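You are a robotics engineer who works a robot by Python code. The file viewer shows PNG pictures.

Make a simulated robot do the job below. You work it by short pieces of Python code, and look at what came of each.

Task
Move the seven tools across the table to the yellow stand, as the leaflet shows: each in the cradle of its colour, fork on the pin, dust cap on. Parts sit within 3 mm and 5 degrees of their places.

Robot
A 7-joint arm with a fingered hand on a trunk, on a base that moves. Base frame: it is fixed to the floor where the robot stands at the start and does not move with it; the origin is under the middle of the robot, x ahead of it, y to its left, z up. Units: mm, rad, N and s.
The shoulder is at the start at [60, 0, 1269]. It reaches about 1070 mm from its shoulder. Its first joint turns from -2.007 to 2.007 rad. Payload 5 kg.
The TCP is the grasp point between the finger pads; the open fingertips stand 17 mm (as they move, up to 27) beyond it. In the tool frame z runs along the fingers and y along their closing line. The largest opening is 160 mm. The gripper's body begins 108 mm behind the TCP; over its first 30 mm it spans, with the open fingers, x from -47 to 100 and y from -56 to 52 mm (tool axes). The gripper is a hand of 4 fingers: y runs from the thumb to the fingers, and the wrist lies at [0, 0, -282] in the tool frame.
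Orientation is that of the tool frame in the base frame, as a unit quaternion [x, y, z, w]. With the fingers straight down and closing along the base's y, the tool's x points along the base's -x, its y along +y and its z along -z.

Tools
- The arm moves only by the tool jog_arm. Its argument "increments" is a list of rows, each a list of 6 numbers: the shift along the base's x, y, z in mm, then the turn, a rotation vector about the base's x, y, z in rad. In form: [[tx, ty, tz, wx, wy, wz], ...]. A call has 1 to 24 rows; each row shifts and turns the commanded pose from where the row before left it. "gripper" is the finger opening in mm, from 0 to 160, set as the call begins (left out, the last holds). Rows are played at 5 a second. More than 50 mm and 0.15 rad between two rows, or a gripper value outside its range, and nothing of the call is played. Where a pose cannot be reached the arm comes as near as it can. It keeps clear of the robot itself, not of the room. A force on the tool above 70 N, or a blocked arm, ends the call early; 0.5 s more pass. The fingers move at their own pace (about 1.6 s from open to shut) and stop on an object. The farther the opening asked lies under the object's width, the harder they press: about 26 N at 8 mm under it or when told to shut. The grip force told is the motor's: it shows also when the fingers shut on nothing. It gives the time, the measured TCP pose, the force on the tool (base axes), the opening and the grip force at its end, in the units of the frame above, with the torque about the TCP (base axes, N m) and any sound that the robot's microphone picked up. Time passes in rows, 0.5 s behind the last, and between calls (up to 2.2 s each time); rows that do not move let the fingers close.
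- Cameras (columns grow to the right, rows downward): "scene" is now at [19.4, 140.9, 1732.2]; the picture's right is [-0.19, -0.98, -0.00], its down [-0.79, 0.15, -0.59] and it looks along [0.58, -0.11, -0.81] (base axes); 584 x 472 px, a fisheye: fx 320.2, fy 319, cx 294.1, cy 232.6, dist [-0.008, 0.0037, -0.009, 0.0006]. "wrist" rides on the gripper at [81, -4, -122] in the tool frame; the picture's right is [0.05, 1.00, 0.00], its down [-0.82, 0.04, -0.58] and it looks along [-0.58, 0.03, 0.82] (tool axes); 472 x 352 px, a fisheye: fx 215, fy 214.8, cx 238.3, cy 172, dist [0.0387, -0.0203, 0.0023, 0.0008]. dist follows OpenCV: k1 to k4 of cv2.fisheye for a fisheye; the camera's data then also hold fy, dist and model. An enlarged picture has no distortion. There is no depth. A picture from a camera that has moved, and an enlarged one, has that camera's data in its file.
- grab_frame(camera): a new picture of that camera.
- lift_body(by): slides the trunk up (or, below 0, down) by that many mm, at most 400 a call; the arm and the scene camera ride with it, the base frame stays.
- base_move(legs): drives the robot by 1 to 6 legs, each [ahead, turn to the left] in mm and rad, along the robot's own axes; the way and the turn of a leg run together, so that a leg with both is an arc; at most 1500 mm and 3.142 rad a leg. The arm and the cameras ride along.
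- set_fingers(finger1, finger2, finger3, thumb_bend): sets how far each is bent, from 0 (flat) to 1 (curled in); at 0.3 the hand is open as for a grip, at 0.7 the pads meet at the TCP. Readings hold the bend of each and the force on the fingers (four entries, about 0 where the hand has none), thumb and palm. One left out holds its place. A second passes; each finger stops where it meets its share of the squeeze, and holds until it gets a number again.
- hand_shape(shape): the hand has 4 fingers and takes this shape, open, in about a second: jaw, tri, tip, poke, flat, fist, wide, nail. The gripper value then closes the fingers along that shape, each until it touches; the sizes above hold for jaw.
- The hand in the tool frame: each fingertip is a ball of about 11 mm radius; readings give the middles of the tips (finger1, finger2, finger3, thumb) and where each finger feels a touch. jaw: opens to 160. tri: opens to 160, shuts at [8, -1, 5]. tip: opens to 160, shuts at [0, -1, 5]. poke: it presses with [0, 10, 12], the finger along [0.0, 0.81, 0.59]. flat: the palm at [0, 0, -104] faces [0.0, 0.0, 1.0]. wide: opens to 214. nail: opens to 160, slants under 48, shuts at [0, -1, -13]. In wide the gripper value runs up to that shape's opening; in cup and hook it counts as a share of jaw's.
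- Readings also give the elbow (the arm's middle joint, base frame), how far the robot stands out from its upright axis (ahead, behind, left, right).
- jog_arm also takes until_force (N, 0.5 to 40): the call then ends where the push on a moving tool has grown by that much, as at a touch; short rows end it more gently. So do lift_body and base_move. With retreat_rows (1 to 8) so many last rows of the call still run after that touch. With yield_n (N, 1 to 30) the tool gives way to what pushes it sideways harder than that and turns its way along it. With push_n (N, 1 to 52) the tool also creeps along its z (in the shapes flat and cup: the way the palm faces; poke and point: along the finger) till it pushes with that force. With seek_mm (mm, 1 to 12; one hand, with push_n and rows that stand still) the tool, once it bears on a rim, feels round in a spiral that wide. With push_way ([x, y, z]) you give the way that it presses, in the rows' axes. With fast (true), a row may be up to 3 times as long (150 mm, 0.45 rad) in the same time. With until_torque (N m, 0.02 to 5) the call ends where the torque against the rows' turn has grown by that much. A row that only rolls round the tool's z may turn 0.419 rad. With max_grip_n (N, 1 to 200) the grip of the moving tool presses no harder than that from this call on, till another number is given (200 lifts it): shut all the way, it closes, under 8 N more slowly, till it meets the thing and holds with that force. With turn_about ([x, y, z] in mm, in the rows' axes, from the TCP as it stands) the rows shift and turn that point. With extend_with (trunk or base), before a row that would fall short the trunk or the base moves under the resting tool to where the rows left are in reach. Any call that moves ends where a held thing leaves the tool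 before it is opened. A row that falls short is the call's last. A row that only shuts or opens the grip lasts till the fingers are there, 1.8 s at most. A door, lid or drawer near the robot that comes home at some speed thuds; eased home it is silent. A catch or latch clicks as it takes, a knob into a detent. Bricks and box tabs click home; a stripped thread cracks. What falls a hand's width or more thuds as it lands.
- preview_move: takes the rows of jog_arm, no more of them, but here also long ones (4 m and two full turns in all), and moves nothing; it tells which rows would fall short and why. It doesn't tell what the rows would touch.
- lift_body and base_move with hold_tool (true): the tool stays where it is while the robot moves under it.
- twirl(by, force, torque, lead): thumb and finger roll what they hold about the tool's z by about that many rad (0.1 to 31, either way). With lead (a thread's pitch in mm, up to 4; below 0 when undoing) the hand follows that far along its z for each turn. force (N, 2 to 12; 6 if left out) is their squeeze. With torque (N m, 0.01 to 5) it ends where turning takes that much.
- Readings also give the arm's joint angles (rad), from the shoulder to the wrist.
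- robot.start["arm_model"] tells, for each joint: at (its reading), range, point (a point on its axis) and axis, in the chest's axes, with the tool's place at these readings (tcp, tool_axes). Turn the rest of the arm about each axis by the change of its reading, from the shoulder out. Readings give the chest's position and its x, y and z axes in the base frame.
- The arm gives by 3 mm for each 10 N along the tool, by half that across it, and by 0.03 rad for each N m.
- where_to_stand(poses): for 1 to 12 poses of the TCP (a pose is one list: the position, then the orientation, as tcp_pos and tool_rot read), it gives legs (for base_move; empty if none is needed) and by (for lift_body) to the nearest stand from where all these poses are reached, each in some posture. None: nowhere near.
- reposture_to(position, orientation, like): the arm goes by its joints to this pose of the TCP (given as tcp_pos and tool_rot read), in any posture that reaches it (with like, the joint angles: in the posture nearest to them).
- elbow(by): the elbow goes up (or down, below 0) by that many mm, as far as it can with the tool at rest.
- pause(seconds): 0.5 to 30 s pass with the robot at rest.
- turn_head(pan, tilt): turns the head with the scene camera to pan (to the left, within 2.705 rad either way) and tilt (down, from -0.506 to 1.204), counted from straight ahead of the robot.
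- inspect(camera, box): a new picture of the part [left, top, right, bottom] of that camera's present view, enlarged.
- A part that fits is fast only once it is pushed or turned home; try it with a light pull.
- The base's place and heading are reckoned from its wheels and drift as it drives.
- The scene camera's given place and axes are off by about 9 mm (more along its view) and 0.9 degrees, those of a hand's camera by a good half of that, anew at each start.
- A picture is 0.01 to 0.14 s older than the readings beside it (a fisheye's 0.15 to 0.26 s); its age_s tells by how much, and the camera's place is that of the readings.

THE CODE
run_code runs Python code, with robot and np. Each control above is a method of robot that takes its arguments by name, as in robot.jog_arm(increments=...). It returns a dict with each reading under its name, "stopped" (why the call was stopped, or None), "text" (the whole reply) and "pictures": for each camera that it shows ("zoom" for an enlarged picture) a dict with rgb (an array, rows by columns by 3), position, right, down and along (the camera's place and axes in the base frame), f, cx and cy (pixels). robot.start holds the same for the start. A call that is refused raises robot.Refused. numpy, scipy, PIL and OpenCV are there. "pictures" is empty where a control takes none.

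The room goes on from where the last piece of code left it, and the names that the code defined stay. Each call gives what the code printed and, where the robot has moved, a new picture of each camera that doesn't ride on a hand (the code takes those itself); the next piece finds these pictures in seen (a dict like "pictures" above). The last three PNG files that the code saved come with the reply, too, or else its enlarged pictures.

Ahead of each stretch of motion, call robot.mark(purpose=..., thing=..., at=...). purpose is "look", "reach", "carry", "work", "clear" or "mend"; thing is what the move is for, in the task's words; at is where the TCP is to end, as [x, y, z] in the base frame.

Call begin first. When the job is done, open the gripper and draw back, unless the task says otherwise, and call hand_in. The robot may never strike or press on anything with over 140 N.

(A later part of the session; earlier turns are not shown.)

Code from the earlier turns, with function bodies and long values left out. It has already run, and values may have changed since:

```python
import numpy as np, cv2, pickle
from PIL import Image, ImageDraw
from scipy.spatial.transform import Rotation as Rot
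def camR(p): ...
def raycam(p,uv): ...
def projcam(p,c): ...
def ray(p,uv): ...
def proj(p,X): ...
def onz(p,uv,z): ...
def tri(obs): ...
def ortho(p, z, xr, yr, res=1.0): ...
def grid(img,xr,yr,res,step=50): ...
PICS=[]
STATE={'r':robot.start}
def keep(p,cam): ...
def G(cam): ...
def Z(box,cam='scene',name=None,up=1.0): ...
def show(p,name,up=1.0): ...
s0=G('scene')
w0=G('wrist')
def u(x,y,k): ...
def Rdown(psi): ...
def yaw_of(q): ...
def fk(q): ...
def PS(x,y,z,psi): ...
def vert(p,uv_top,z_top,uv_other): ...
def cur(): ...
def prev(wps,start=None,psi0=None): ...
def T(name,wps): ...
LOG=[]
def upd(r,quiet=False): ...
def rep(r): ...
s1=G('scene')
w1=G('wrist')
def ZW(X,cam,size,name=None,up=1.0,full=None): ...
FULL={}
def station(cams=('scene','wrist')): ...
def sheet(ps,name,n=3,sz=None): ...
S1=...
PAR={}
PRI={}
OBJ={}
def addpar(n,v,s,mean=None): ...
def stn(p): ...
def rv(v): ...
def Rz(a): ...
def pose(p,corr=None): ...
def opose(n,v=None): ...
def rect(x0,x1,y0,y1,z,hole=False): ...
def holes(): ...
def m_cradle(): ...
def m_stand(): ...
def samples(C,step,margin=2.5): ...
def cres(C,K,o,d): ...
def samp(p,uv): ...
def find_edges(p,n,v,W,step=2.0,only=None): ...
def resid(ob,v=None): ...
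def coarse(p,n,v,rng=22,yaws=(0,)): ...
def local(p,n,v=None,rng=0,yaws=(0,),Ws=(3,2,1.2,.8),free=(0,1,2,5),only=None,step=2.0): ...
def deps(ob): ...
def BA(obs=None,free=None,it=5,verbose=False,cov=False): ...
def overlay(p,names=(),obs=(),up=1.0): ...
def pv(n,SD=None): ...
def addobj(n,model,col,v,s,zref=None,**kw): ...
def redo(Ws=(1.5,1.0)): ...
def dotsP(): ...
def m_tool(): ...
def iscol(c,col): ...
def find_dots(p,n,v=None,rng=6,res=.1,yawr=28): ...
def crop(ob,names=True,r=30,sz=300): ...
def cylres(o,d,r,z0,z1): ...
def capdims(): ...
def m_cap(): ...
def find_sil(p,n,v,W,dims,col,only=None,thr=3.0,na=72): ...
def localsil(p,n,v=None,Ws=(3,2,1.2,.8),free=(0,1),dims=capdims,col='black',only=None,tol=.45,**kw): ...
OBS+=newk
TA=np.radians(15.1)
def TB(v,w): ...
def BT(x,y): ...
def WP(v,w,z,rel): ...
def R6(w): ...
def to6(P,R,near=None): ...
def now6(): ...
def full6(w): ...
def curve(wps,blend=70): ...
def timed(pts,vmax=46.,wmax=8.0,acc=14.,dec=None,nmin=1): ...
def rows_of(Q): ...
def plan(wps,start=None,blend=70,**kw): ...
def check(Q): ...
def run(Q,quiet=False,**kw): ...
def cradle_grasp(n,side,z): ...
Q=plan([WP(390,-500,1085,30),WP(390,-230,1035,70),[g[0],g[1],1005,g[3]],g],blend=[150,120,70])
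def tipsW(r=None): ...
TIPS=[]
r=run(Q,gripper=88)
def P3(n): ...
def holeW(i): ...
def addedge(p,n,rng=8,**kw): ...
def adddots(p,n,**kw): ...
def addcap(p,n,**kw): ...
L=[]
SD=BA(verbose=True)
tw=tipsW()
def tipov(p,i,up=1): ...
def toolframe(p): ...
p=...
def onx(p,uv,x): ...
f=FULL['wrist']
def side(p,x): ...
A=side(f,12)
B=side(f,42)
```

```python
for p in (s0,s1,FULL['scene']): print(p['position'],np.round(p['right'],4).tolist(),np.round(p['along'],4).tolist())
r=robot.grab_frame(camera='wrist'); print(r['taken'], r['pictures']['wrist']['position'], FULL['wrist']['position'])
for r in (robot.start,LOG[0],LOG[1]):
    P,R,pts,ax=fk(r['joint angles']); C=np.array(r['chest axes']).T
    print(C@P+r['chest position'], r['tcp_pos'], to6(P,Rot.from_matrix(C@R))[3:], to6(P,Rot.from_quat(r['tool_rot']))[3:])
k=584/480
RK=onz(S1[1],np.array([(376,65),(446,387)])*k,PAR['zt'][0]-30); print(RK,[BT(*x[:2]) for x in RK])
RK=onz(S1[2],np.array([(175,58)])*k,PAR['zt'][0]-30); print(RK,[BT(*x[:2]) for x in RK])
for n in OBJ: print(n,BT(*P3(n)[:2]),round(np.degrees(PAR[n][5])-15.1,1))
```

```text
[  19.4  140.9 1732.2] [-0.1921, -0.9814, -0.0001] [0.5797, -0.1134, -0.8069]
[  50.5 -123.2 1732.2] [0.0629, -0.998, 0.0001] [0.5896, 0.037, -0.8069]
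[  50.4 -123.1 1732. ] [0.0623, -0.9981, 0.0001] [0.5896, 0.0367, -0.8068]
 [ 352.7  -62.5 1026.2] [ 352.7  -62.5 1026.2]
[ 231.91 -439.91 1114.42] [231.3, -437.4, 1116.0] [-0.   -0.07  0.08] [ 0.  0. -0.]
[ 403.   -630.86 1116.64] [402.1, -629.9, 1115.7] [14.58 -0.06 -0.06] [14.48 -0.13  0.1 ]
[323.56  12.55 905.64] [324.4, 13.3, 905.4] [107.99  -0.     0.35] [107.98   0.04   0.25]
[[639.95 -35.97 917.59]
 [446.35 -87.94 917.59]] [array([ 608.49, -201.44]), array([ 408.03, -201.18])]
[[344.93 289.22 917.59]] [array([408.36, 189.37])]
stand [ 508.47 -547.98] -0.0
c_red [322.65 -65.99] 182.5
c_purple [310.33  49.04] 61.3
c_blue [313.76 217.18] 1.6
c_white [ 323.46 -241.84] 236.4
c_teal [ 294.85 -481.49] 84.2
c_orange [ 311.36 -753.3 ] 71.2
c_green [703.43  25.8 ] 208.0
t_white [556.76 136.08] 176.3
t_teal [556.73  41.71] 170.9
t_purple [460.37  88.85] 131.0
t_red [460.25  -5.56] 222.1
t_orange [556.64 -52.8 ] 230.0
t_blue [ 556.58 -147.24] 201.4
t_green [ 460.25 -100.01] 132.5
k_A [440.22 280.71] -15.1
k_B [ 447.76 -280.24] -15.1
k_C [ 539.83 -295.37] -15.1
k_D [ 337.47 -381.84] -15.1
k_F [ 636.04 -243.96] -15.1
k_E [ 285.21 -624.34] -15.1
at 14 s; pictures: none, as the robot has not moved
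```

```python
src8=r'''
def mount():
    S={}
    for p in PICS:
        if p['cam']=='wrist': S[p['t']]=p
    o=[];Q=[]
    for p in S.values():
        R=Rot.from_quat(p['q']).as_matrix(); o.append((np.array(p['position'])-p['tcp'])@R); Q.append(R.T@camR(p))
    m=np.clip(np.mean(o,0),[80.5,-4.5,-122.5],[81.5,-3.5,-121.5]); return m,Rot.from_matrix(np.array(Q)).mean().as_matrix()
def tcp_est(p=None):
    p=p or FULL['wrist']; m,Rm=mount(); a=PAR[stn(p)]; Rc=rv(a[3:])@camR(p); R=Rc@Rm.T
    return np.array(p['position'])+a[:3]-R@m,R
def est6(p=None):
    P,R=tcp_est(p); return to6(P,Rot.from_matrix(R))
def toolframe(p):
    m,Rm=mount(); c=PAR['wrist']; return m+Rm@c[:3],Rm@rv(c[3:])
'''
exec(src8)
PRI['wrist'][0][0]=4.5; PRI['wrist'][1][0]=0.8
SD=BA(); 
for n in('wrist','c_red','zc','stand'): pv(n,SD)
print(est6(),now6())
g=cradle_grasp('c_red',-90,PAR['zc'][0]-5+5.7); print(g)
back=np.r_[TB(1,0),0,0,0,0]; up=np.array([0,0,1,0,0,0.])
Q=plan([g-15*back+88*up,g-15*back+48*up,g+24*up,g],start=est6(),blend=12,vmax=22,acc=8,dec=5)
print(np.c_[[BT(*q[:2]) for q in Q],Q[:,2]].round(1).tolist(),check(Q))
r=run(Q); station(); print(est6())
pz=ZW(P3('c_red'),'wrist',200,'a.png',2)
```

```text
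wrist [ 4.14  0.67 -0.57 -0.51  0.63  0.27] +- [0.68 1.99 2.67 0.05 0.13 0.18]
c_red [327.05  20.23 786.95   0.     0.   197.73] +- [1.26 1.5  0.   0.   0.   0.22]
zc [786.95] +- [3.09]
stand [ 632.33 -394.97  902.31    0.      0.     15.23] +- [1.25 2.09 3.02 0.   0.   0.21]
[323.74  12.69 905.49 107.87  -0.12   0.2 ] [324.4   13.3  905.4  107.98   0.04   0.25]
[320.37  18.09 787.65 107.73   0.     0.  ]
[[315.9, -72.1, 905.5], [314.0, -71.4, 902.2], [308.9, -69.6, 893.2], [301.4, -66.8, 878.2], [299.0, -66.0, 858.4], [300.0, -66.0, 838.4], [307.9, -66.0, 821.4], [313.3, -66.0, 807.5], [314.0, -66.0, 796.8], [314.0, -66.0, 790.1], [314.0, -66.0, 787.6]] every row is in reach
t 16.1 tcp [321.4, 18.1, 787.3] yaw 107.41 tilt [ 0.09 -0.07] F [-0.5, -0.6, -0.9] T [-0.03, -0.03, 0.02] gap 86.9 grip 0.1 | stopped: None
   extra {"joints allow a turn about the tool's z of": [2.094, -5.061]}
   rows 10 err [ 1.03  0.01 -0.35 -0.33 -0.07 -0.09]
[321.34  18.26 787.32 107.39  -0.04  -0.26]
at 16 s; pictures: scene, a.png
```

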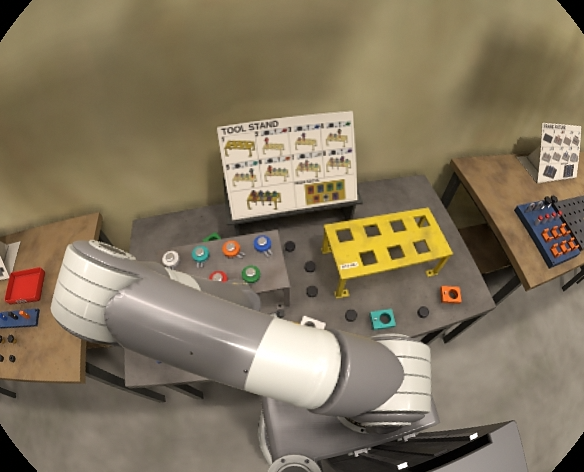

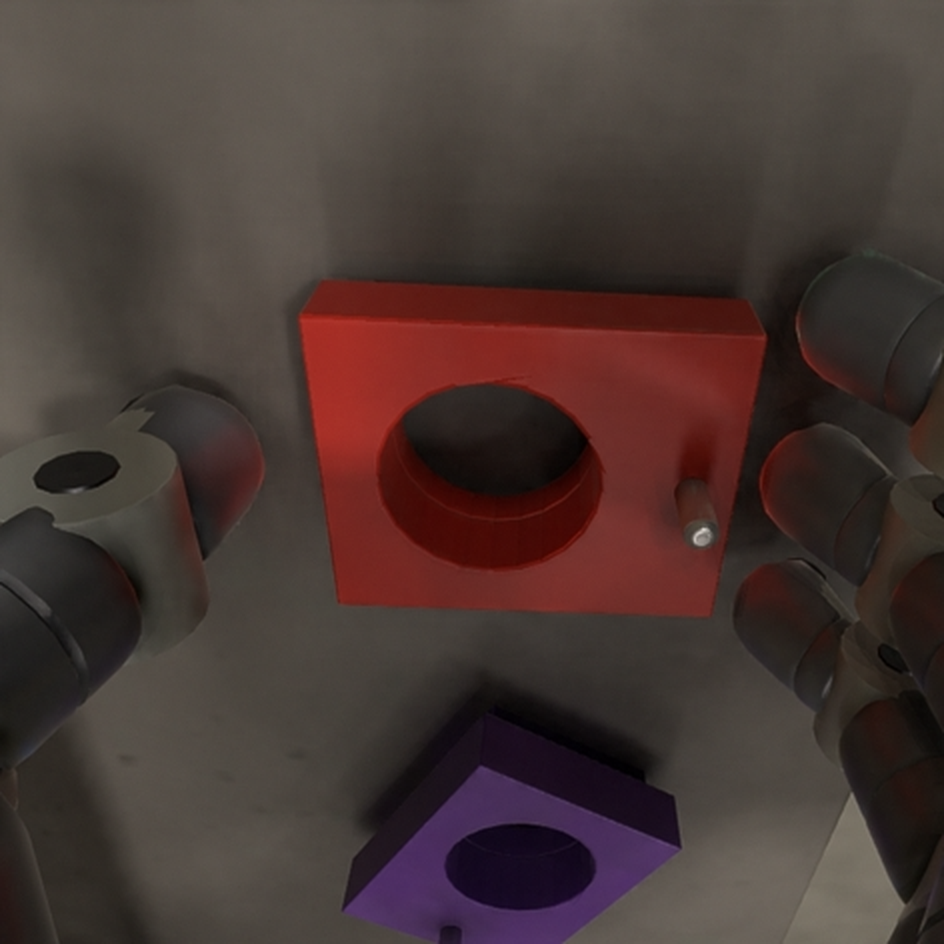

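```python
addedge(ZW(P3('c_red'),'wrist',170),'c_red',rng=5); addedge(ZW(P3('c_purple'),'wrist',100),'c_purple',rng=5); addedge(ZW(P3('c_blue'),'wrist',70),'c_blue',rng=5)
SD=BA(it=3)
for n in('wrist','c_red','zc','stand','cd',stn(FULL['wrist'])): pv(n,SD)
def inhand(n,p=None):
    P,R=tcp_est(p); Ro,t=opose(n); return (t-P)@R, R.T@Ro
t,Rr=inhand('c_red'); print('in tool frame',t,Rr[:,0])
robot.mark(purpose='reach',thing='red cradle',at=STATE['r']['tcp_pos'])
r=upd(robot.jog_arm(increments=[[0]*6],gripper=64))
print(r['fingertips'],r['finger forces'])
station(); pz=ZW(P3('c_red'),'wrist',200,'a.png',2)
```

```text
60 c_red [ 1.27  0.08 -1.14] 0.04 128 0.11
61 c_purple [ 1.34 -0.01 -1.07] -0.11 175 0.1
62 c_blue [ 1.54 -0.53 -0.88] -0.02 155 0.17
wrist [ 3.86  1.36 -0.12 -0.51  0.66  0.24] +- [0.63 1.94 2.63 0.04 0.12 0.17]
c_red [327.55  21.29 786.15   0.     0.   197.78] +- [1.2  1.3  0.   0.   0.   0.21]
zc [786.15] +- [3.01]
stand [ 633.6  -394.47  901.72    0.      0.     15.26] +- [0.99 2.03 2.97 0.   0.   0.2 ]
cd [28.98 43.02 28.93 19.  ] +- [0.05 0.07 0.04 0.03]
st_wrist_16.1 [-0.55  0.04  0.5  -0.01  0.03  0.02] +- [0.36 0.35 0.38 0.04 0.05 0.05]
in tool frame [-0.83 -7.44  1.7 ] [ 0.01  1.   -0.  ]
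t 17.6 tcp [321.3, 18.3, 787.0] yaw 107.41 tilt [0.16 0.02] F [0.1, -0.7, -0.4] T [-0.03, 0.03, 0.02] gap 66.9 grip 11.3 | stopped: None
   extra {'mean force': [-0.25, 0.02, 0.17], 'touch': [[29.1, 35.9, 5.9], [-0.7, 35.9, 5.3], [-29.8, 35.9, 6.5], [-0.5, -35.6, 4.1]], "joints allow a turn about the tool's z of": [2.094, -5.061]}
[[29.0, 44.2, 5.7], [0.3, 44.1, 6.5], [-29.9, 44.0, 6.1], [0.8, -45.8, 3.9]] [4.8, 4.8, 4.8, 0.0, 14.3, 0.0]
at 18 s; pictures: scene, a.png
```

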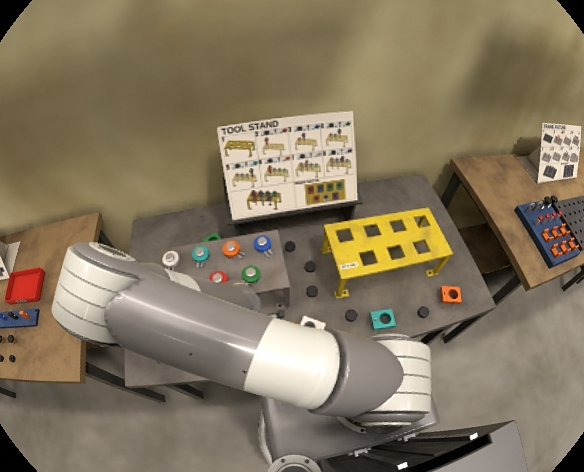

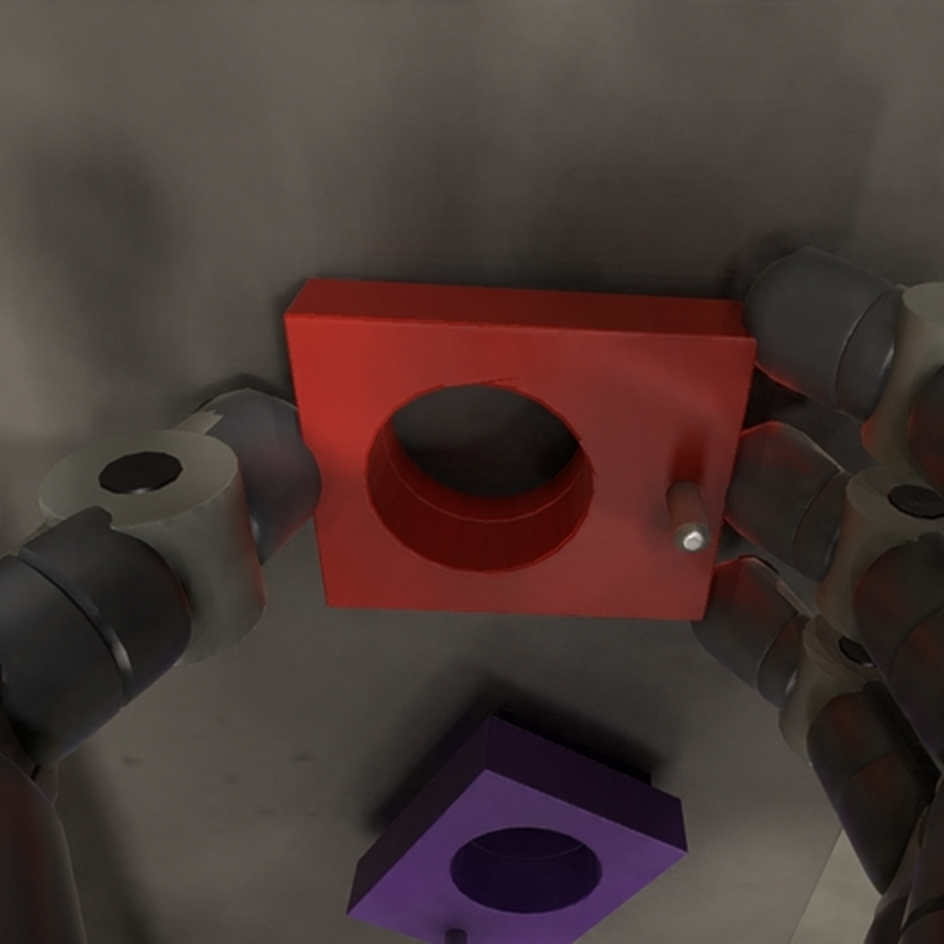

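```python
def heldfit(n,src,pics,tilt=True,rng=4,**kw):
    "fit a held or freshly placed thing as a free body in pictures of this station"
    R,t=opose(src); v=PAR[src].copy(); v[:3]=t
    addpar(n,v,[10,10,5,.05 if tilt else 0,.05 if tilt else 0,.1]); OBJ[n]=dict(OBJ[src]); OBJ[n]['zref']=None
    obs=[o for o in (local(p,n,rng=rng,free=(0,1,2,3,4,5) if tilt else (0,1,2,5),**kw) for p in pics) if o]
    PAR[n][:]=obs[0]['v']; SD=BA(obs,free=lambda m:m==n,it=3); pv(n,SD); return obs
ob=heldfit('h','c_red',[ZW(P3('c_red'),'wrist',170)])
t,Rr=inhand('h'); print(t,Rr,'centre',t+Rr@[7,0,0],len(ob[0]['K']),ob[0]['rms'])
f=FULL['wrist']; A=side(f,12); B=side(f,42); Image.fromarray(np.concatenate([A[:,:500],B[:,500:]],1)).save('a.png')
```

```text
h [330.91  21.72 787.07   0.04  -0.3  197.4 ] +- [0.05 0.07 0.11 0.13 0.2  0.1 ]
[ -0.22 -10.17  -0.04] [[ 0.  1.  0.]
 [ 1. -0.  0.]
 [ 0.  0. -1.]] centre [-0.22 -3.17 -0.03] 131 0.12122981689418158
at 18 s; pictures: a.png
```

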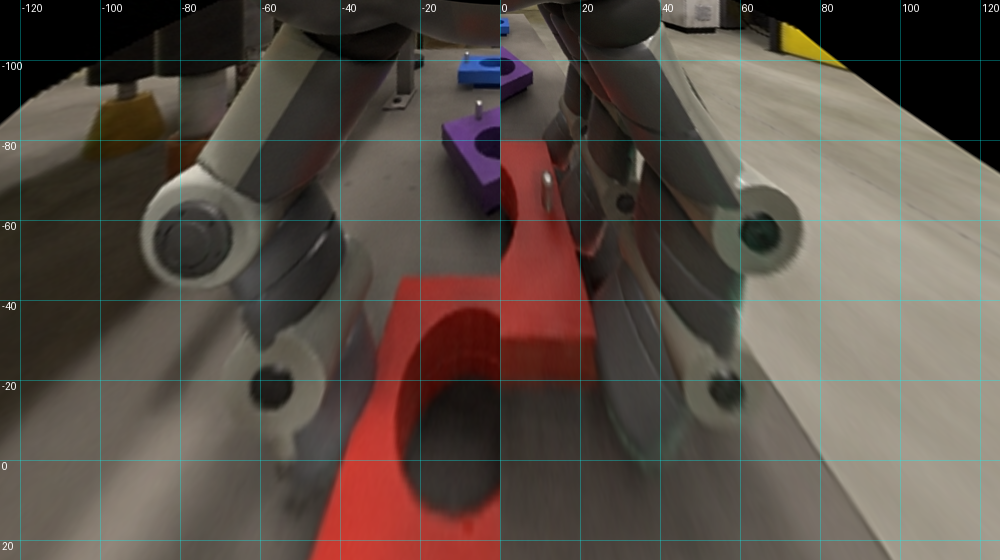

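```python
PRI['wrist'][0][0]=5.5
for n in PAR:
    if n.startswith('st_wrist'): PRI[n][1][:3]=.8
def stn(p):
    n='st_%s_%.1f'%(p['cam'],p['t'])
    if n not in PAR: addpar(n,[0]*6,[.8 if p['cam']=='wrist' else .5]*3+[.0015]*3)
    return n
SD=BA(it=3)
for n in('wrist','scene','zc','stand'): pv(n,SD)
shz=Z([210,100,370,240],'scene','a.png',1.7)
old=Z([195,200,255,260],'scene')
print(shz['id'])
```

```text
wrist [ 5.05  0.91 -0.7  -0.51  0.64  0.27] +- [0.68 1.99 2.7  0.04 0.13 0.18]
scene [ 0.6   4.62 13.99 -0.43 -0.05  0.12] +- [0.84 1.94 2.62 0.05 0.14 0.18]
zc [787.36] +- [3.07]
stand [ 631.64 -394.64  902.57    0.      0.     15.23] +- [1.27 2.14 3.01 0.   0.   0.22]
67
at 18 s; pictures: a.png
```

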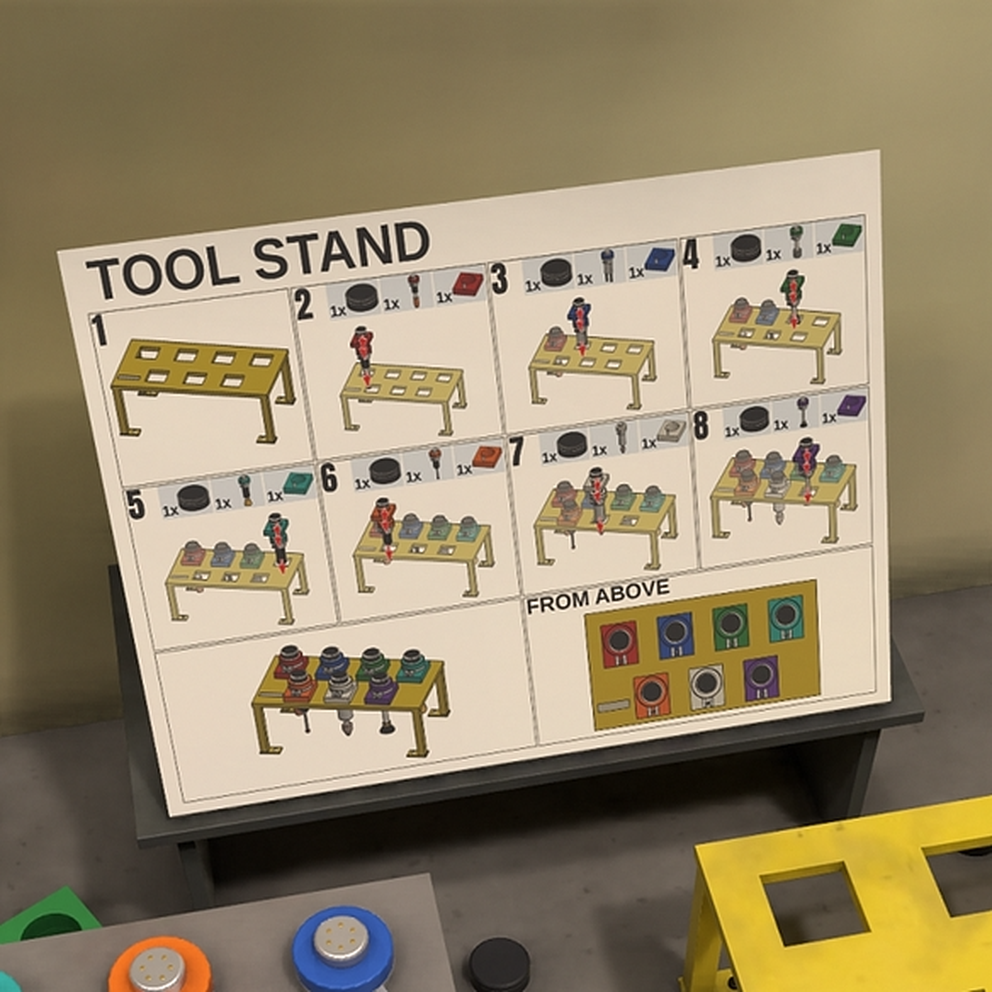

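```python
z0={k:v for k,v in s0.items() if k not in('model','dist','fy','rgb','_f')}; z0.update(f=1134.7,cx=247.7,cy=585.3)
k=992/584
for n,(p0,p1) in {'shelf FL':((131,558),(137,839)),'shelf FR':((538,391),(924,712)),'shelf BL':((28,401),(108,566)),'leaf TL':((26,198),(57,250)),'leaf TR':((476,65),(879,150)),'leaf BL':((133,539),(171,817)),'leaf BR':((519,388),(889,701))}.items():
    X,e=tri([(z0,p0),(shz,u(*p1,k))]); print(n,BT(*X[:2]),X[2].round(1),e)
```

```text
shelf FL [633.7  -49.41] 950.4 [1.8, 1.8]
shelf FR [ 668.06 -504.83] 910.3 [0.6, 0.6]
shelf BL [884.78 -44.82] 912.9 [0.1, 0.1]
leaf TL [823.31 -65.09] 1179.0 [0.2, 0.2]
leaf TR [ 826.21 -485.35] 1176.5 [0.4, 0.4]
leaf BL [672.57 -65.96] 919.5 [0.2, 0.2]
leaf BR [ 673.56 -483.73] 918.9 [0.5, 0.5]
at 18 s; pictures: none, as the robot has not moved
```

```python
src9=r'''
FG={'gap':[0,33,67,87,160],'tPIP':[(-56,-46),(-66,-52),(-75,-55),(-80,-55),(-74,-56)],'tDIP':[(-27,-15),(-41,-17),(-56,-18),(-65,-15.5),(-90,-20)],
    'fPIP':[(46,-48),(56,-54),(66,-57),(72,-56.6),(68,-61)],'fDIP':[(27,-13),(42,-15),(58,-17),(68,-16),(81,-25)]}
def seg(a,b,ra,rb,step=5):
    a=np.array(a,float);b=np.array(b,float); n=int(np.linalg.norm(b-a)/step)+2; t=np.linspace(0,1,n)[:,None]
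    return np.c_[a+(b-a)*t,ra+(rb-ra)*t]
def finger(x,gap,thumb=False):
    I=lambda k:[np.interp(gap,FG['gap'],[p[j] for p in FG[k]]) for j in(0,1)]
    if thumb: B=(-35,-118); P=I('tPIP'); D=I('tDIP'); T=(-gap/2-12.7,4); r=(15,14,13,11)
    else: B=(30,-118); P=I('fPIP'); D=I('fDIP'); T=(gap/2+10.5,6); r=(13,12,11,11)
    S=[seg((x,*B),(x,*P),r[0],r[1]),seg((x,*P),(x,*D),r[1],r[2]),seg((x,*D),(x,*T),r[2],r[3])]
    S+=[np.array([[x+s*5,*P,r[1]],[x+s*5,*D,r[2]-1]]) for s in(-1,1)]
    return np.vstack(S)
def body():
    S=[]
    for z in np.arange(-118,-180,-10):
        for a in np.linspace(0,2*np.pi,36,endpoint=False):
            c,s=np.cos(a),np.sin(a); k=(abs(c)**3+abs(s)**3)**(-1/3); S.append([1.5+38.5*k*c,-2+44*k*s,z,10])
    for z in np.arange(-180,-330,-15): S.append([0,0,z,48])
    for x in(70,80,91):
        for y in(-22,-13,-4,5,14):
            for z in(-118,-128): S.append([x,y,z,10])
    return np.vstack([np.array(S),seg((85,-4,-135),(45,-4,-190),9,9)])
BODY=body()
def hand(gap,outer=None):
    outer=gap if outer is None else outer
    return np.vstack([finger(30,outer),finger(0,gap),finger(-30,outer),finger(0,gap,True),BODY])
def box(n,v0,v1,w0,w1,z0,z1): return (n,'b',np.r_[TB((v0+v1)/2,(w0+w1)/2),(z0+z1)/2],Rz(TA),np.array([abs(v1-v0),abs(w1-w0),abs(z1-z0)])/2)
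def obox(n,R,t,x0,x1,y0,y1,z0,z1): return (n,'b',t+R@[(x0+x1)/2,(y0+y1)/2,(z0+z1)/2],R,np.array([x1-x0,y1-y0,z1-z0])/2)
def cyl(n,t,r,z0,z1): return (n,'c',t+[0,0,(z0+z1)/2],r,(z1-z0)/2)
GONE=set()
def world(skip=()):
    zt=PAR['zc'][0]-24; W=[box('table',205,890,-880,400,zt-30,zt)]
    R,t=opose('stand'); W.append(obox('stand',R,t,-100.3,100.3,-195.5,195.5,-10,0))
    tr=np.mean([opose(n)[1] for n in('t_white','t_teal','t_orange','t_blue')],0)-R@[48.2,0,30]
    W.append(obox('rack',R,tr,-100.3,100.3,-195.5,195.5,-10,0))
    for nm,c in(('stand leg',t),('rack leg',tr)):
        for sx in(-1,1):
            for sy in(-1,1):
                W.append(obox(nm,R,c,sx*91-9,sx*91+9,sy*186-9,sy*186+9,zt-c[2],-10)); W.append(obox(nm+' foot',R,c,sx*91-13,sx*91+13,sy*177-22,sy*177+22,zt-c[2],zt-c[2]+6))
    W+=[box('shelf',SH[0],885,-507,-43,905,918),box('shelf side',672,875,-72,-58,zt,907),box('shelf side',672,875,-492,-478,zt,907),box('wall',890,950,-900,500,0,2000)]
    a=np.arctan2(152,259); Rl=Rz(TA)@rv([0,a,0]); W.append(obox('leaflet',Rl,np.r_[TB(673,-275),919],-1,8,-211,211,0,301))
    for n,o in OBJ.items():
        if n in GONE or n in skip or len(n)<3 or n[1]!='_': continue
        R,t=opose(n)
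        if o['model']=='cradle': W+=[obox(n,R,t,-29,43,-29,29,-16,0),cyl(n,t+R@[36,0,0],3,0,13)]
        if o['model']=='cap': W.append(cyl(n,t,19,-14,0))
        if o['model']=='tool': W+=[cyl(n,t,14.5,-10,0),cyl(n,t,27,-30,-10),cyl(n,t,18,-165,-30),obox(n,R,t,25,42,-9,9,-30,-21.7)]
    return [w for w in W if w[0] not in skip]
SH=[658]
def sdf(w,P):
    if w[1]=='b': q=np.abs((P-w[2])@w[3])-w[4]
    else: d=P-w[2]; q=np.stack([np.hypot(d[...,0],d[...,1])-w[3],np.abs(d[...,2])-w[4]],-1)
    return np.linalg.norm(np.maximum(q,0),axis=-1)+np.minimum(q.max(-1),0)
def dense(Q,k=5): return np.stack([np.interp(np.arange((len(Q)-1)*k+1)/k,np.arange(len(Q)),Q[:,j]) for j in range(6)],1)
def clear(Q,S,skip=(),k=5,top=4,W=None,pr=True):
    D=dense(Q,k) if len(Q)>1 else Q; P=np.array([S[:,:3]@R6(q).as_matrix().T+q[:3] for q in D]); res={}
    for w in (W or world(skip)):
        d=sdf(w,P)-S[:,3]; i,j=np.unravel_index(d.argmin(),d.shape)
        if w[0] not in res or d[i,j]<res[w[0]][0]: res[w[0]]=(round(float(d[i,j]),1),round(i/k,1),S[j,:3].round().astype(int).tolist())
    out=sorted(res.items(),key=lambda x:x[1][0])[:top]
    if pr: print('  clear:',out)
    return out
def held(n,p=None):
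    t,R=inhand(n,p); m=OBJ[n]['model']
    if m=='cradle':
        S=[[x,y,z,3] for x in np.linspace(-26,40,8) for y in np.linspace(-26,26,6) for z in(-3,-13)]+[[x,y,-21,3] for x in(-21,0,21) for y in(-21,0,21)]
    if m=='tool': S=[[0,0,z,18] for z in np.arange(-40,-150,-6)]+[[0,0,-20,27],[36,0,-26,9]]
    if m=='cap': S=[[12*np.cos(a),12*np.sin(a),-7,7] for a in np.linspace(0,6.28,12)]
    S=np.array(S,float); S[:,:3]=S[:,:3]@R.T+t; return S
def goal(n,Rg,tg,p=None):
    "TCP pose that puts thing n (as fitted at this station) at Rg,tg"
    t,R=inhand(n,p); Rt=Rg@R.T; return to6(tg-Rt@t,Rot.from_matrix(Rt),NEAR[0] if NEAR[0] is not None else None)
NEAR=[None]
UP=np.array([0,0,1,0,0,0.]); BK=np.r_[TB(1,0),0,0,0,0]; LF=np.r_[TB(0,1),0,0,0,0]
def seat(i): R,t=opose('stand'); return R@Rz(np.pi),holeW(i)+[0,0,16]
'''
exec(src9)
ob=heldfit('h','c_red',[ob[0]['p']])
g=goal('h',*seat(0)); g[4:]=0; e=est6(); print(g,e)
Q=plan([e+30*UP,e+70*UP-12*BK,e+190*UP-8*BK,g+85*UP-70*BK+60*LF,g+60*UP,g+16*UP],start=e,blend=[15,25,70,70,30],acc=10,dec=8)
print(np.c_[[BT(*q[:2]) for q in Q],Q[:,2]].round().tolist())
clear(Q,hand(67),skip=['c_red']); clear(Q[2:],held('h'),skip=['c_red']); print(len(Q)-1,check(Q))
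```

```text
h [330.12  20.46 787.56   0.05  -0.17 197.45] +- [0.05 0.07 0.11 0.14 0.21 0.1 ]
[ 632.05 -247.59  918.02  105.17    0.      0.  ] [321.28  18.47 786.98 107.39   0.01  -0.26]
[[315.0, -66.0, 787.0], [315.0, -66.0, 793.0], [315.0, -66.0, 809.0], [310.0, -66.0, 833.0], [304.0, -66.0, 867.0], [305.0, -66.0, 910.0], [311.0, -74.0, 953.0], [330.0, -104.0, 978.0], [353.0, -142.0, 984.0], [376.0, -180.0, 988.0], [399.0, -218.0, 991.0], [422.0, -256.0, 995.0], [446.0, -294.0, 998.0], [471.0, -331.0, 999.0], [499.0, -362.0, 994.0], [524.0, -385.0, 986.0], [541.0, -400.0, 971.0], [546.0, -404.0, 952.0], [546.0, -404.0, 939.0], [546.0, -404.0, 934.0]]
  clear: [('table', (6.4, np.float64(0.0), [-30, 44, 6])), ('rack', (9.7, np.float64(3.4), [5, -75, -55])), ('stand', (14.5, np.float64(19.0), [30, 44, 6])), ('t_green', (29.1, np.float64(3.6), [5, -75, -55]))]
  clear: [('stand', (7.9, np.float64(17.0), [22, -30, 21])), ('table', (21.8, np.float64(0.0), [22, 12, 20])), ('stand leg', (25.8, np.float64(17.0), [-20, -30, 20])), ('rack', (45.2, np.float64(6.6), [22, -30, 21]))]
19 every row is in reach
at 18 s; pictures: scene
```

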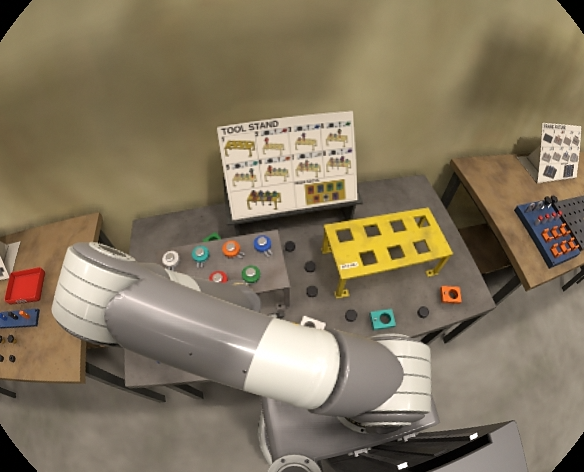

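```python
def carry_obj(n,p_old,p_new=None):
    "move the estimate of held thing n along with the hand"
    t,R=inhand(n,p_old); P,Rt=tcp_est(p_new); setpose(n,Rt@R,P+Rt@t)
def setpose(n,R,t):
    z=R[:,2]; ax=np.cross([0,0,1],z); s=np.linalg.norm(ax); tv=ax/max(s,1e-12)*np.arctan2(s,z[2]); M=rv(-tv)@R
    PAR[n][:]=[*t,tv[0],tv[1],np.arctan2(M[1,0],M[0,0])%(2*np.pi)]; PRI[n][0][:]=PAR[n]
pg=FULL['wrist']; GONE.add('c_red')
robot.mark(purpose='carry',thing='red cradle',at=list(map(float,g[:3])))
r=run(Q,gripper=61); print(r.get('touch'),r['finger forces'])
station(); carry_obj('h',pg); print(est6())
show(FULL['wrist'],'a.png',2); ps=ZW(P3('h'),'scene',70,'b.png',1.3)
```

```text
t 21.8 tcp [631.8, -248.0, 933.8] yaw 105.44 tilt [-0.23  0.46] F [-0.1, 0.2, 0.1] T [0.03, -0.02, 0.02] gap 66.1 grip 16.8 | stopped: None
   extra {'touch': [[28.7, 35.6, 6.0], [0.4, 35.9, 5.9], [-29.1, 36.3, 6.6], [0.1, -36.4, 4.4]], "joints allow a turn about the tool's z of": [1.571, -6.283]}
   rows 19 err [-0.25 -0.41 -0.22  0.26  0.46  0.23]
[[28.7, 35.6, 6.0], [0.4, 35.9, 5.9], [-29.1, 36.3, 6.6], [0.1, -36.4, 4.4]] [5.3, 5.2, 5.3, 0.0, 16.0, 0.0]
[ 631.87 -246.94  932.83  105.33    0.42    0.38]
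at 22 s; pictures: scene, a.png, b.png
```

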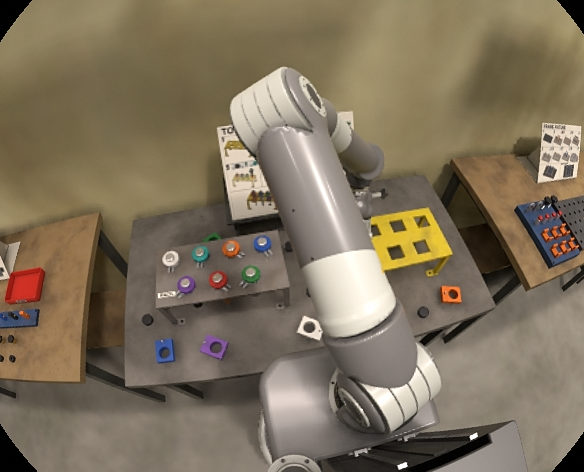

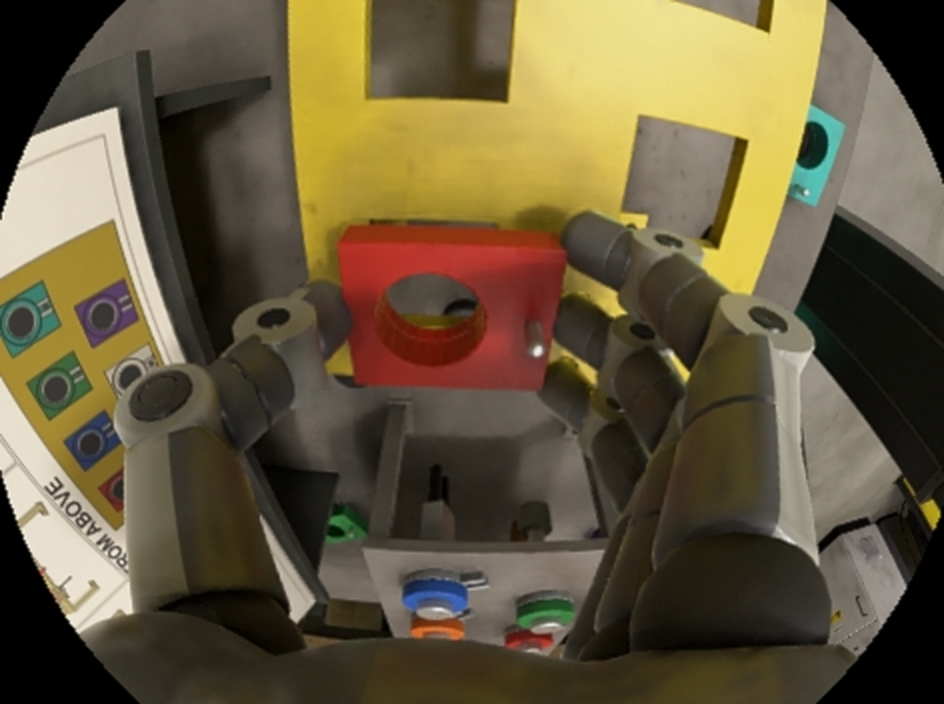

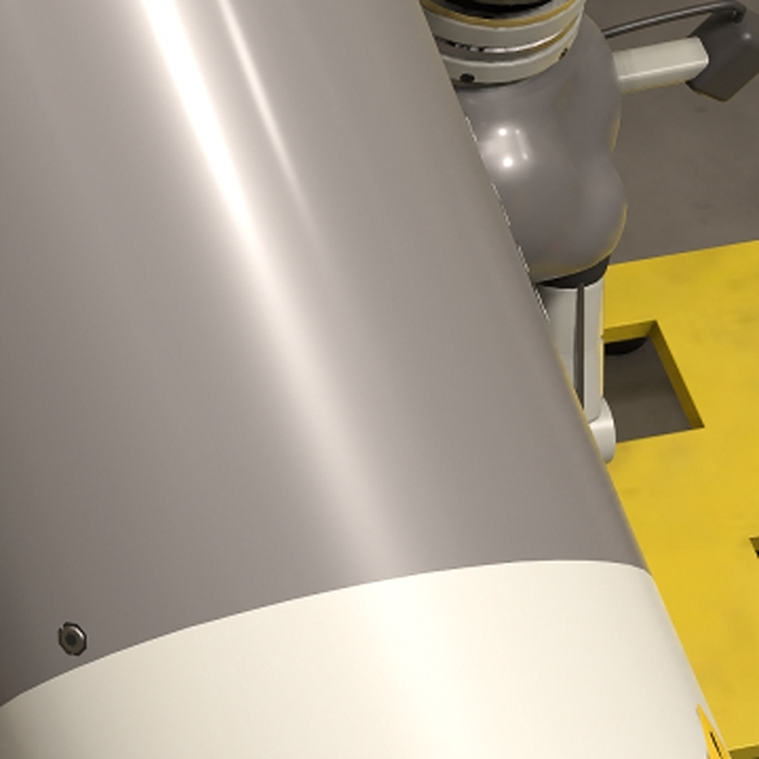

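```python
def occl(p,extra=()):
    "filter for edge samples hidden by the fingers or the held thing"
    P,R=tcp_est(p); S=hand(STATE['r']['finger_gap'])[:-len(BODY)]
    for e in extra: S=np.vstack([S,e])
    C=S[:,:3]@R.T+P; o,_=pose(p); dc=C-o; L=np.linalg.norm(dc,axis=1); dc/=L[:,None]; ang=np.arcsin(np.clip((S[:,3]+2.5)/L,0,1))
    def mk(n):
        def only(Pm,N,K):
            Ro,t=opose(n); d=Pm@Ro.T+t-o; l=np.linalg.norm(d,axis=1); d/=l[:,None]
            return ~((np.arccos(np.clip(d@dc.T,-1,1))<ang)&(L[None]<l[:,None]+5)).any(1)
        return only
    return mk
def standobs(pics,extra=(),rng=4):
    out=[]
    for p in pics:
        o=local(p,'stand',rng=0,Ws=(3,2,1.2,.8),only=occl(p,extra)('stand'))
        if o and len(o['K'])>25: out.append(o); print(p['id'],'stand',(o['v']-PAR['stand'])[:3],np.degrees(o['v'][5]-PAR['stand'][5]).round(2),len(o['K']),round(o['rms'],2))
    return out
ph=ZW(P3('h'),'wrist',170)
ob=heldfit('h','h',[ph]); print('in hand',inhand('h')[0],len(ob[0]['K']),ob[0]['rms'])
pics=[Z(b,'wrist') for b in([135,0,275,140],[270,0,410,140])]
so=standobs(pics,[held('h')+[0,0,0,3]])
OBS+=so
adddots(ZW(P3('t_blue'),'wrist',70),'t_blue'); addedge(ZW(P3('c_teal'),'wrist',70),'c_teal',rng=0); addedge(ZW(P3('c_green'),'wrist',60),'c_green',rng=6)
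SD=BA(it=3)
for n in('wrist','scene','zc','stand',stn(ph)): pv(n,SD)
BA(ob,free=lambda m:m=='h',it=3); pv('h')
print('goal-est',goal('h',*seat(0))-est6(),'est',est6())
sheet([overlay(ph,['stand'],ob,1.3)]+[overlay(p,['stand'],so,1.3) for p in pics],'a.png',3,600)
```

```text
h [ 640.97 -244.92  933.34    0.5     0.09  195.11] +- [0.05 0.07 0.11 0.14 0.2  0.1 ]
in hand [ 0.45 -9.31 -0.56] 128 0.1254186186717073
73 stand [ 0.79  1.26 -0.83] 0.14 58 0.12
74 stand [ 1.24  1.09 -2.6 ] -0.04 86 0.1
75 t_blue dots fail
76 c_teal [ 0.21  0.97 -3.43] -0.23 110 0.06
77 c_green [ 2.33 -0.78 -2.5 ] -0.1 91 0.09
wrist [ 5.4   1.82 -0.02 -0.52  0.76  0.13] +- [0.59 1.8  2.48 0.04 0.08 0.11]
scene [ 0.49  5.12 13.93 -0.44 -0.16 -0.01] +- [0.75 1.88 2.56 0.05 0.09 0.11]
zc [786.76] +- [2.97]
stand [ 631.97 -392.87  901.88    0.      0.     15.39] +- [0.83 1.16 2.94 0.   0.   0.12]
st_wrist_21.8 [-0.13 -0.45  1.9   0.09  0.05  0.08] +- [0.68 0.62 0.38 0.04 0.05 0.04]
h [ 639.64 -244.22  935.36    0.59    0.15  195.37] 
goal-est [  1.22   0.11 -17.46   0.02  -0.59  -0.15] est [ 631.52 -247.24  934.87  105.41    0.5     0.43]
at 22 s; pictures: a.png
```

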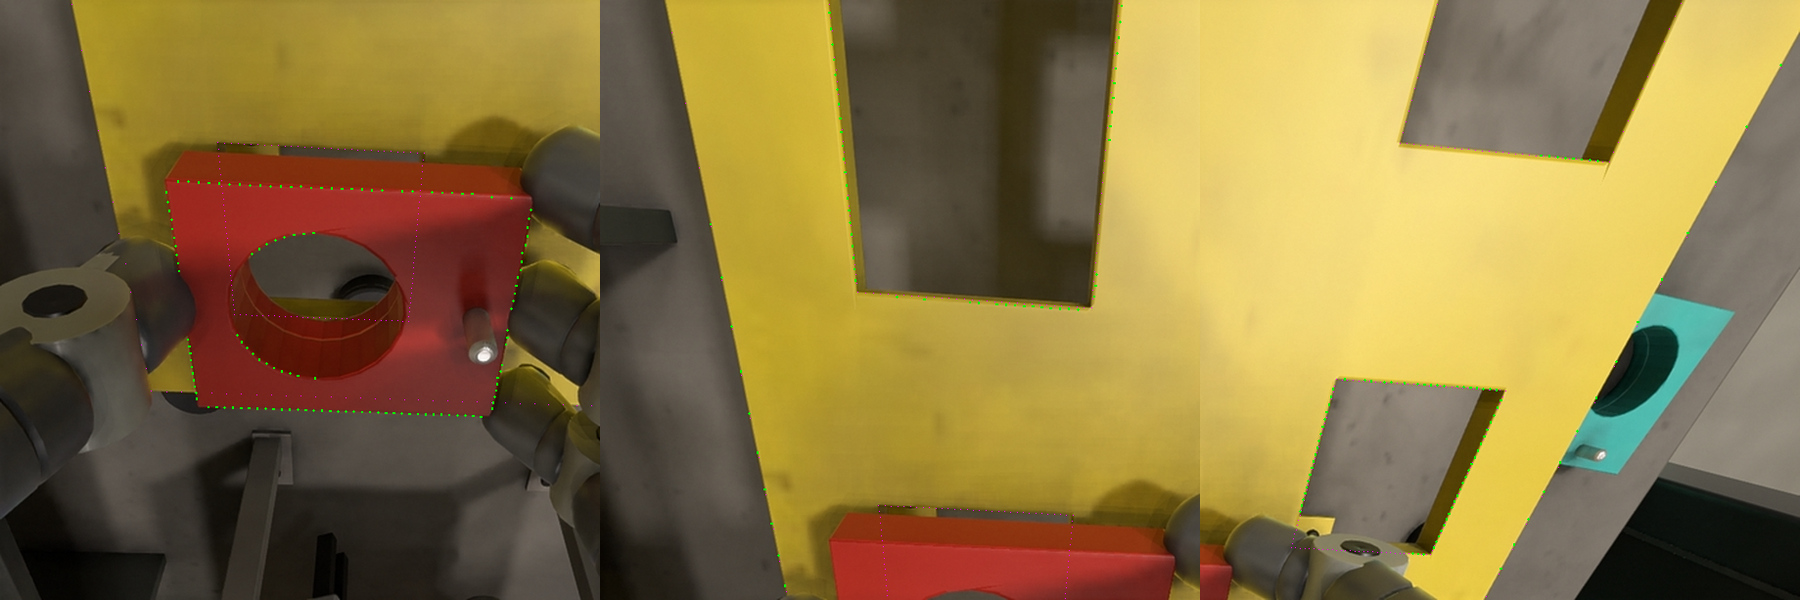

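```python
def descend(e,g,steps,extra=1.5,frac=(.6,1),**kw):
    "from e to g, sideways part done in the first rows; steps are shares of the way down"
    st=np.array(steps,float); st*=(e[2]-g[2]+extra)/st.sum(); Q=[e]
    for i,s in enumerate(st):
        f=frac[i] if i<len(frac) else 1; q=e+(g-e)*f; q[2]=Q[-1][2]-s; Q.append(q)
    return run(np.array(Q),**kw)
g=goal('h',*seat(0)); e=est6(); pg=FULL['wrist']
r=descend(e,g,[2,3,3,3,2.5,2,2,1.5],until_force=7)
print(r['text'])
station(); carry_obj('h',pg)
ph=ZW(P3('h'),'wrist',170,'a.png',1.6)
```

```text
t 24.0 tcp [633.1, -246.8, 918.5] yaw 105.37 tilt [-0.23 -0.11] F [0.2, 0.5, 1.0] T [-0.02, 0.06, 0.04] gap 66.1 grip 16.2 | stopped: stopped in row 8: the force on the tool changed by as much as was asked; the commanded pose now lies on the row's line, as far along as the tool got
   extra {'touch': [[28.8, 37.2, 8.4], [-0.3, 37.1, 8.3], [-29.5, 37.1, 7.1], [-0.6, -36.7, 4.3]], "joints allow a turn about the tool's z of": [1.571, -6.283], 'stopped in row 8': "the force on the tool changed by as much as was asked; the commanded pose now lies on the row's line, as far along as the tool got"}
   rows 8 err [ 0.36  0.33  2.6  -0.06 -0.02 -0.05]
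t: 24.0
tcp_pos: [633.1, -246.8, 918.5]
tool_rot: [0.795, -0.606, -0.001, 0.002]
force: [0.2, 0.5, 1.0]
ft_torque: [-0.02, 0.06, 0.04]
finger_gap: 66.1
grip_force: 16.2
shape: jaw
bend: [0.53, 0.53, 0.53, 0.54]
finger forces: [5.8, 6.1, 6.3, 0.0, 16.1, 0.1]
fingertips: [[29.0, 44.2, 5.7], [0.3, 44.1, 6.5], [-29.9, 44.0, 6.1], [0.8, -45.8, 3.9]]
touch: [[28.8, 37.2, 8.4], [-0.3, 37.1, 8.3], [-29.5, 37.1, 7.1], [-0.6, -36.7, 4.3]]
joint angles: [-0.37, 0.932, -0.777, 1.913, 0.754, 0.864, 1.906]
elbow: [408.2, -81.2, 1477.5]
joints allow a turn about the tool's z of: [1.571, -6.283]
trunk travel left (down, up): [-878.0, 112.0]
robot x, y, heading: [67.8, -265.5, 0.256]
stands out: [643.0, 302.0, 345.0, 345.0]
chest position: [67.1, -265.1, 1269.3]
chest axes: [[0.9675, 0.2528, 0.0], [-0.2528, 0.9675, -0.0001], [0.0, 0.0001, 1.0]]
head pan, tilt: [-0.194, 0.939]
stopped in row 8: the force on the tool changed by as much as was asked; the commanded pose now lies on the row's line, as far along as the tool got
at 24 s; pictures: scene, a.png
```

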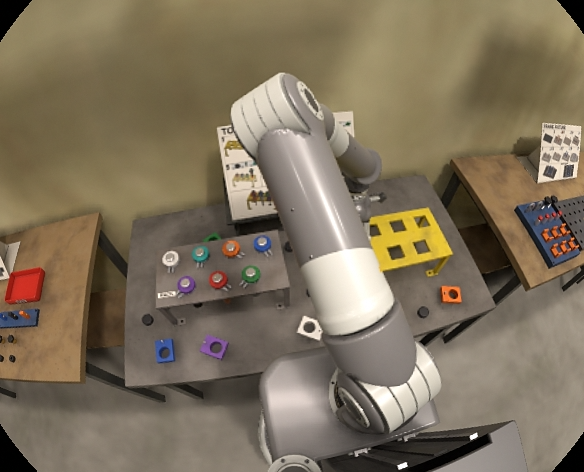

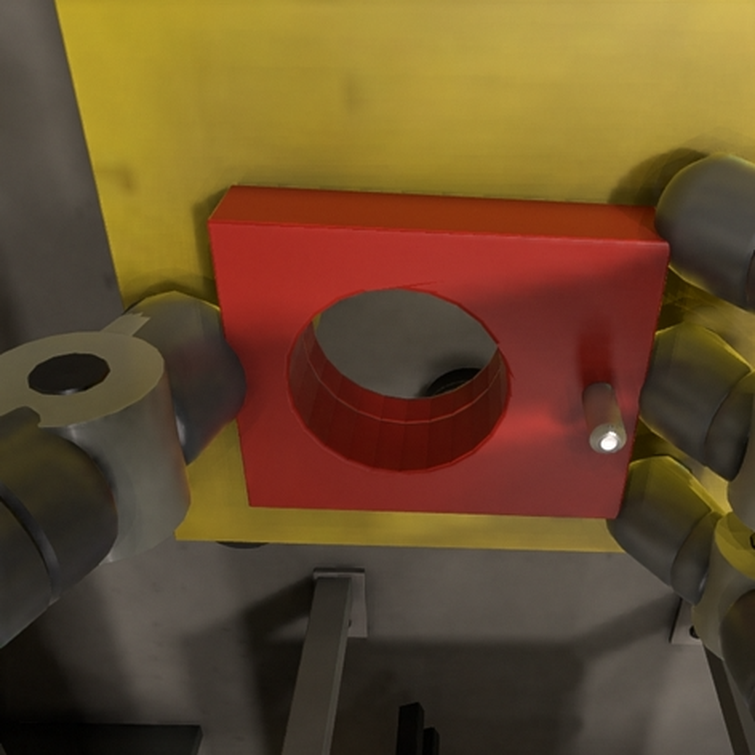

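```python
ob=heldfit('h','h',[ph]); pics=[Z(b,'wrist') for b in([135,0,275,140],[270,0,410,140])]+[ph]
so=standobs(pics,[held('h')+[0,0,0,3]]); OBS+=so; SD=BA(it=2); BA(ob,free=lambda m:m=='h',it=3); pv('h'); print('seat',seat(0)[1],'tcp above stand',est6()[2]-PAR['stand'][2])
def release(gap,dz=45,thing='',hold=1):
    e=est6(); Q=plan([e+dz*UP],start=e,acc=12); Q=np.r_[[e]*hold,Q]
    robot.mark(purpose='clear',thing=thing,at=list(map(float,Q[-1,:3]))); return run(Q,gripper=gap)
r=release(80,50,'red cradle')
station()
def placed(n,R,t,s=(3,3,3,.03,.03,.06)):
    "a thing has a new place: its old sightings keep the old place under another name"
    old='o'+n+'_%d'%len(PICS); PAR[old]=PAR[n]; PRI[old]=PRI[n]; OBJ[old]=dict(OBJ[n])
    for o in OBS:
        if o['obj']==n: o['obj']=old
    addpar(n,[0]*6,s); setpose(n,R,t); OBJ[n]['zref']=None; GONE.discard(n)
placed('c_red',*seat(0))
ph=ZW(P3('c_red'),'wrist',140,'a.png',1.6); o=addedge(ph,'c_red',rng=3)
pics=[Z(b,'wrist') for b in([150,0,290,140],[250,10,390,150])]+[ph]; so=standobs(pics,[held('c_red')+[0,0,0,3]]); OBS+=so
SD=BA(it=3); pv('c_red',SD); pv('stand',SD)
def rel(n,R,t):
    Ro,to=opose(n); M=R.T@Ro; print(n,'off',((to-t)@R).round(2),'rot',np.degrees(Rot.from_matrix(M).as_rotvec()).round(2))
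rel('c_red',*seat(0))
```

```text
h [ 640.82 -243.74  918.57   -0.05    0.15  195.34] +- [0.04 0.07 0.11 0.14 0.2  0.1 ]
81 stand [-0.59  0.66  1.74] 0.22 55 0.11
82 stand [-0.47  0.25  0.16] -0.1 95 0.11
80 stand [-0.19  0.04  0.38] 0.09 29 0.04
h [ 640.83 -244.27  918.68    0.14    0.31  195.28] 
seat [ 640.28 -243.96  918.09] tcp above stand 16.06611457720362
t 26.2 tcp [633.2, -247.7, 968.9] yaw 105.37 tilt [-0.1 -0.5] F [0.4, 0.4, 0.4] T [0.03, 0.02, 0.0] gap 79.9 grip 0.1 | stopped: None
   extra {"joints allow a turn about the tool's z of": [1.92, -6.283]}
   rows 5 err [ 0.2  -0.56  0.74  0.06 -0.53 -0.38]
85 c_red [-0.05 -0.57  2.8 ] -0.06 132 0.1
86 stand [-0.33 -0.47  3.27] -0.02 70 0.05
87 stand [-0.43 -0.51  3.45] -0.09 89 0.09
85 stand [-0.05  1.5   0.57] -0.05 38 0.04
c_red [ 640.44 -244.16  918.05    0.01    0.41  195.53] +- [0.67 0.86 2.1  0.2  0.29 0.15]
stand [ 631.34 -392.67  902.49    0.      0.     15.4 ] +- [0.65 0.84 2.1  0.   0.   0.1 ]
c_red off [-0.23  0.17 -0.44] rot [-0.12 -0.39  0.13]
at 26 s; pictures: scene, a.png
```

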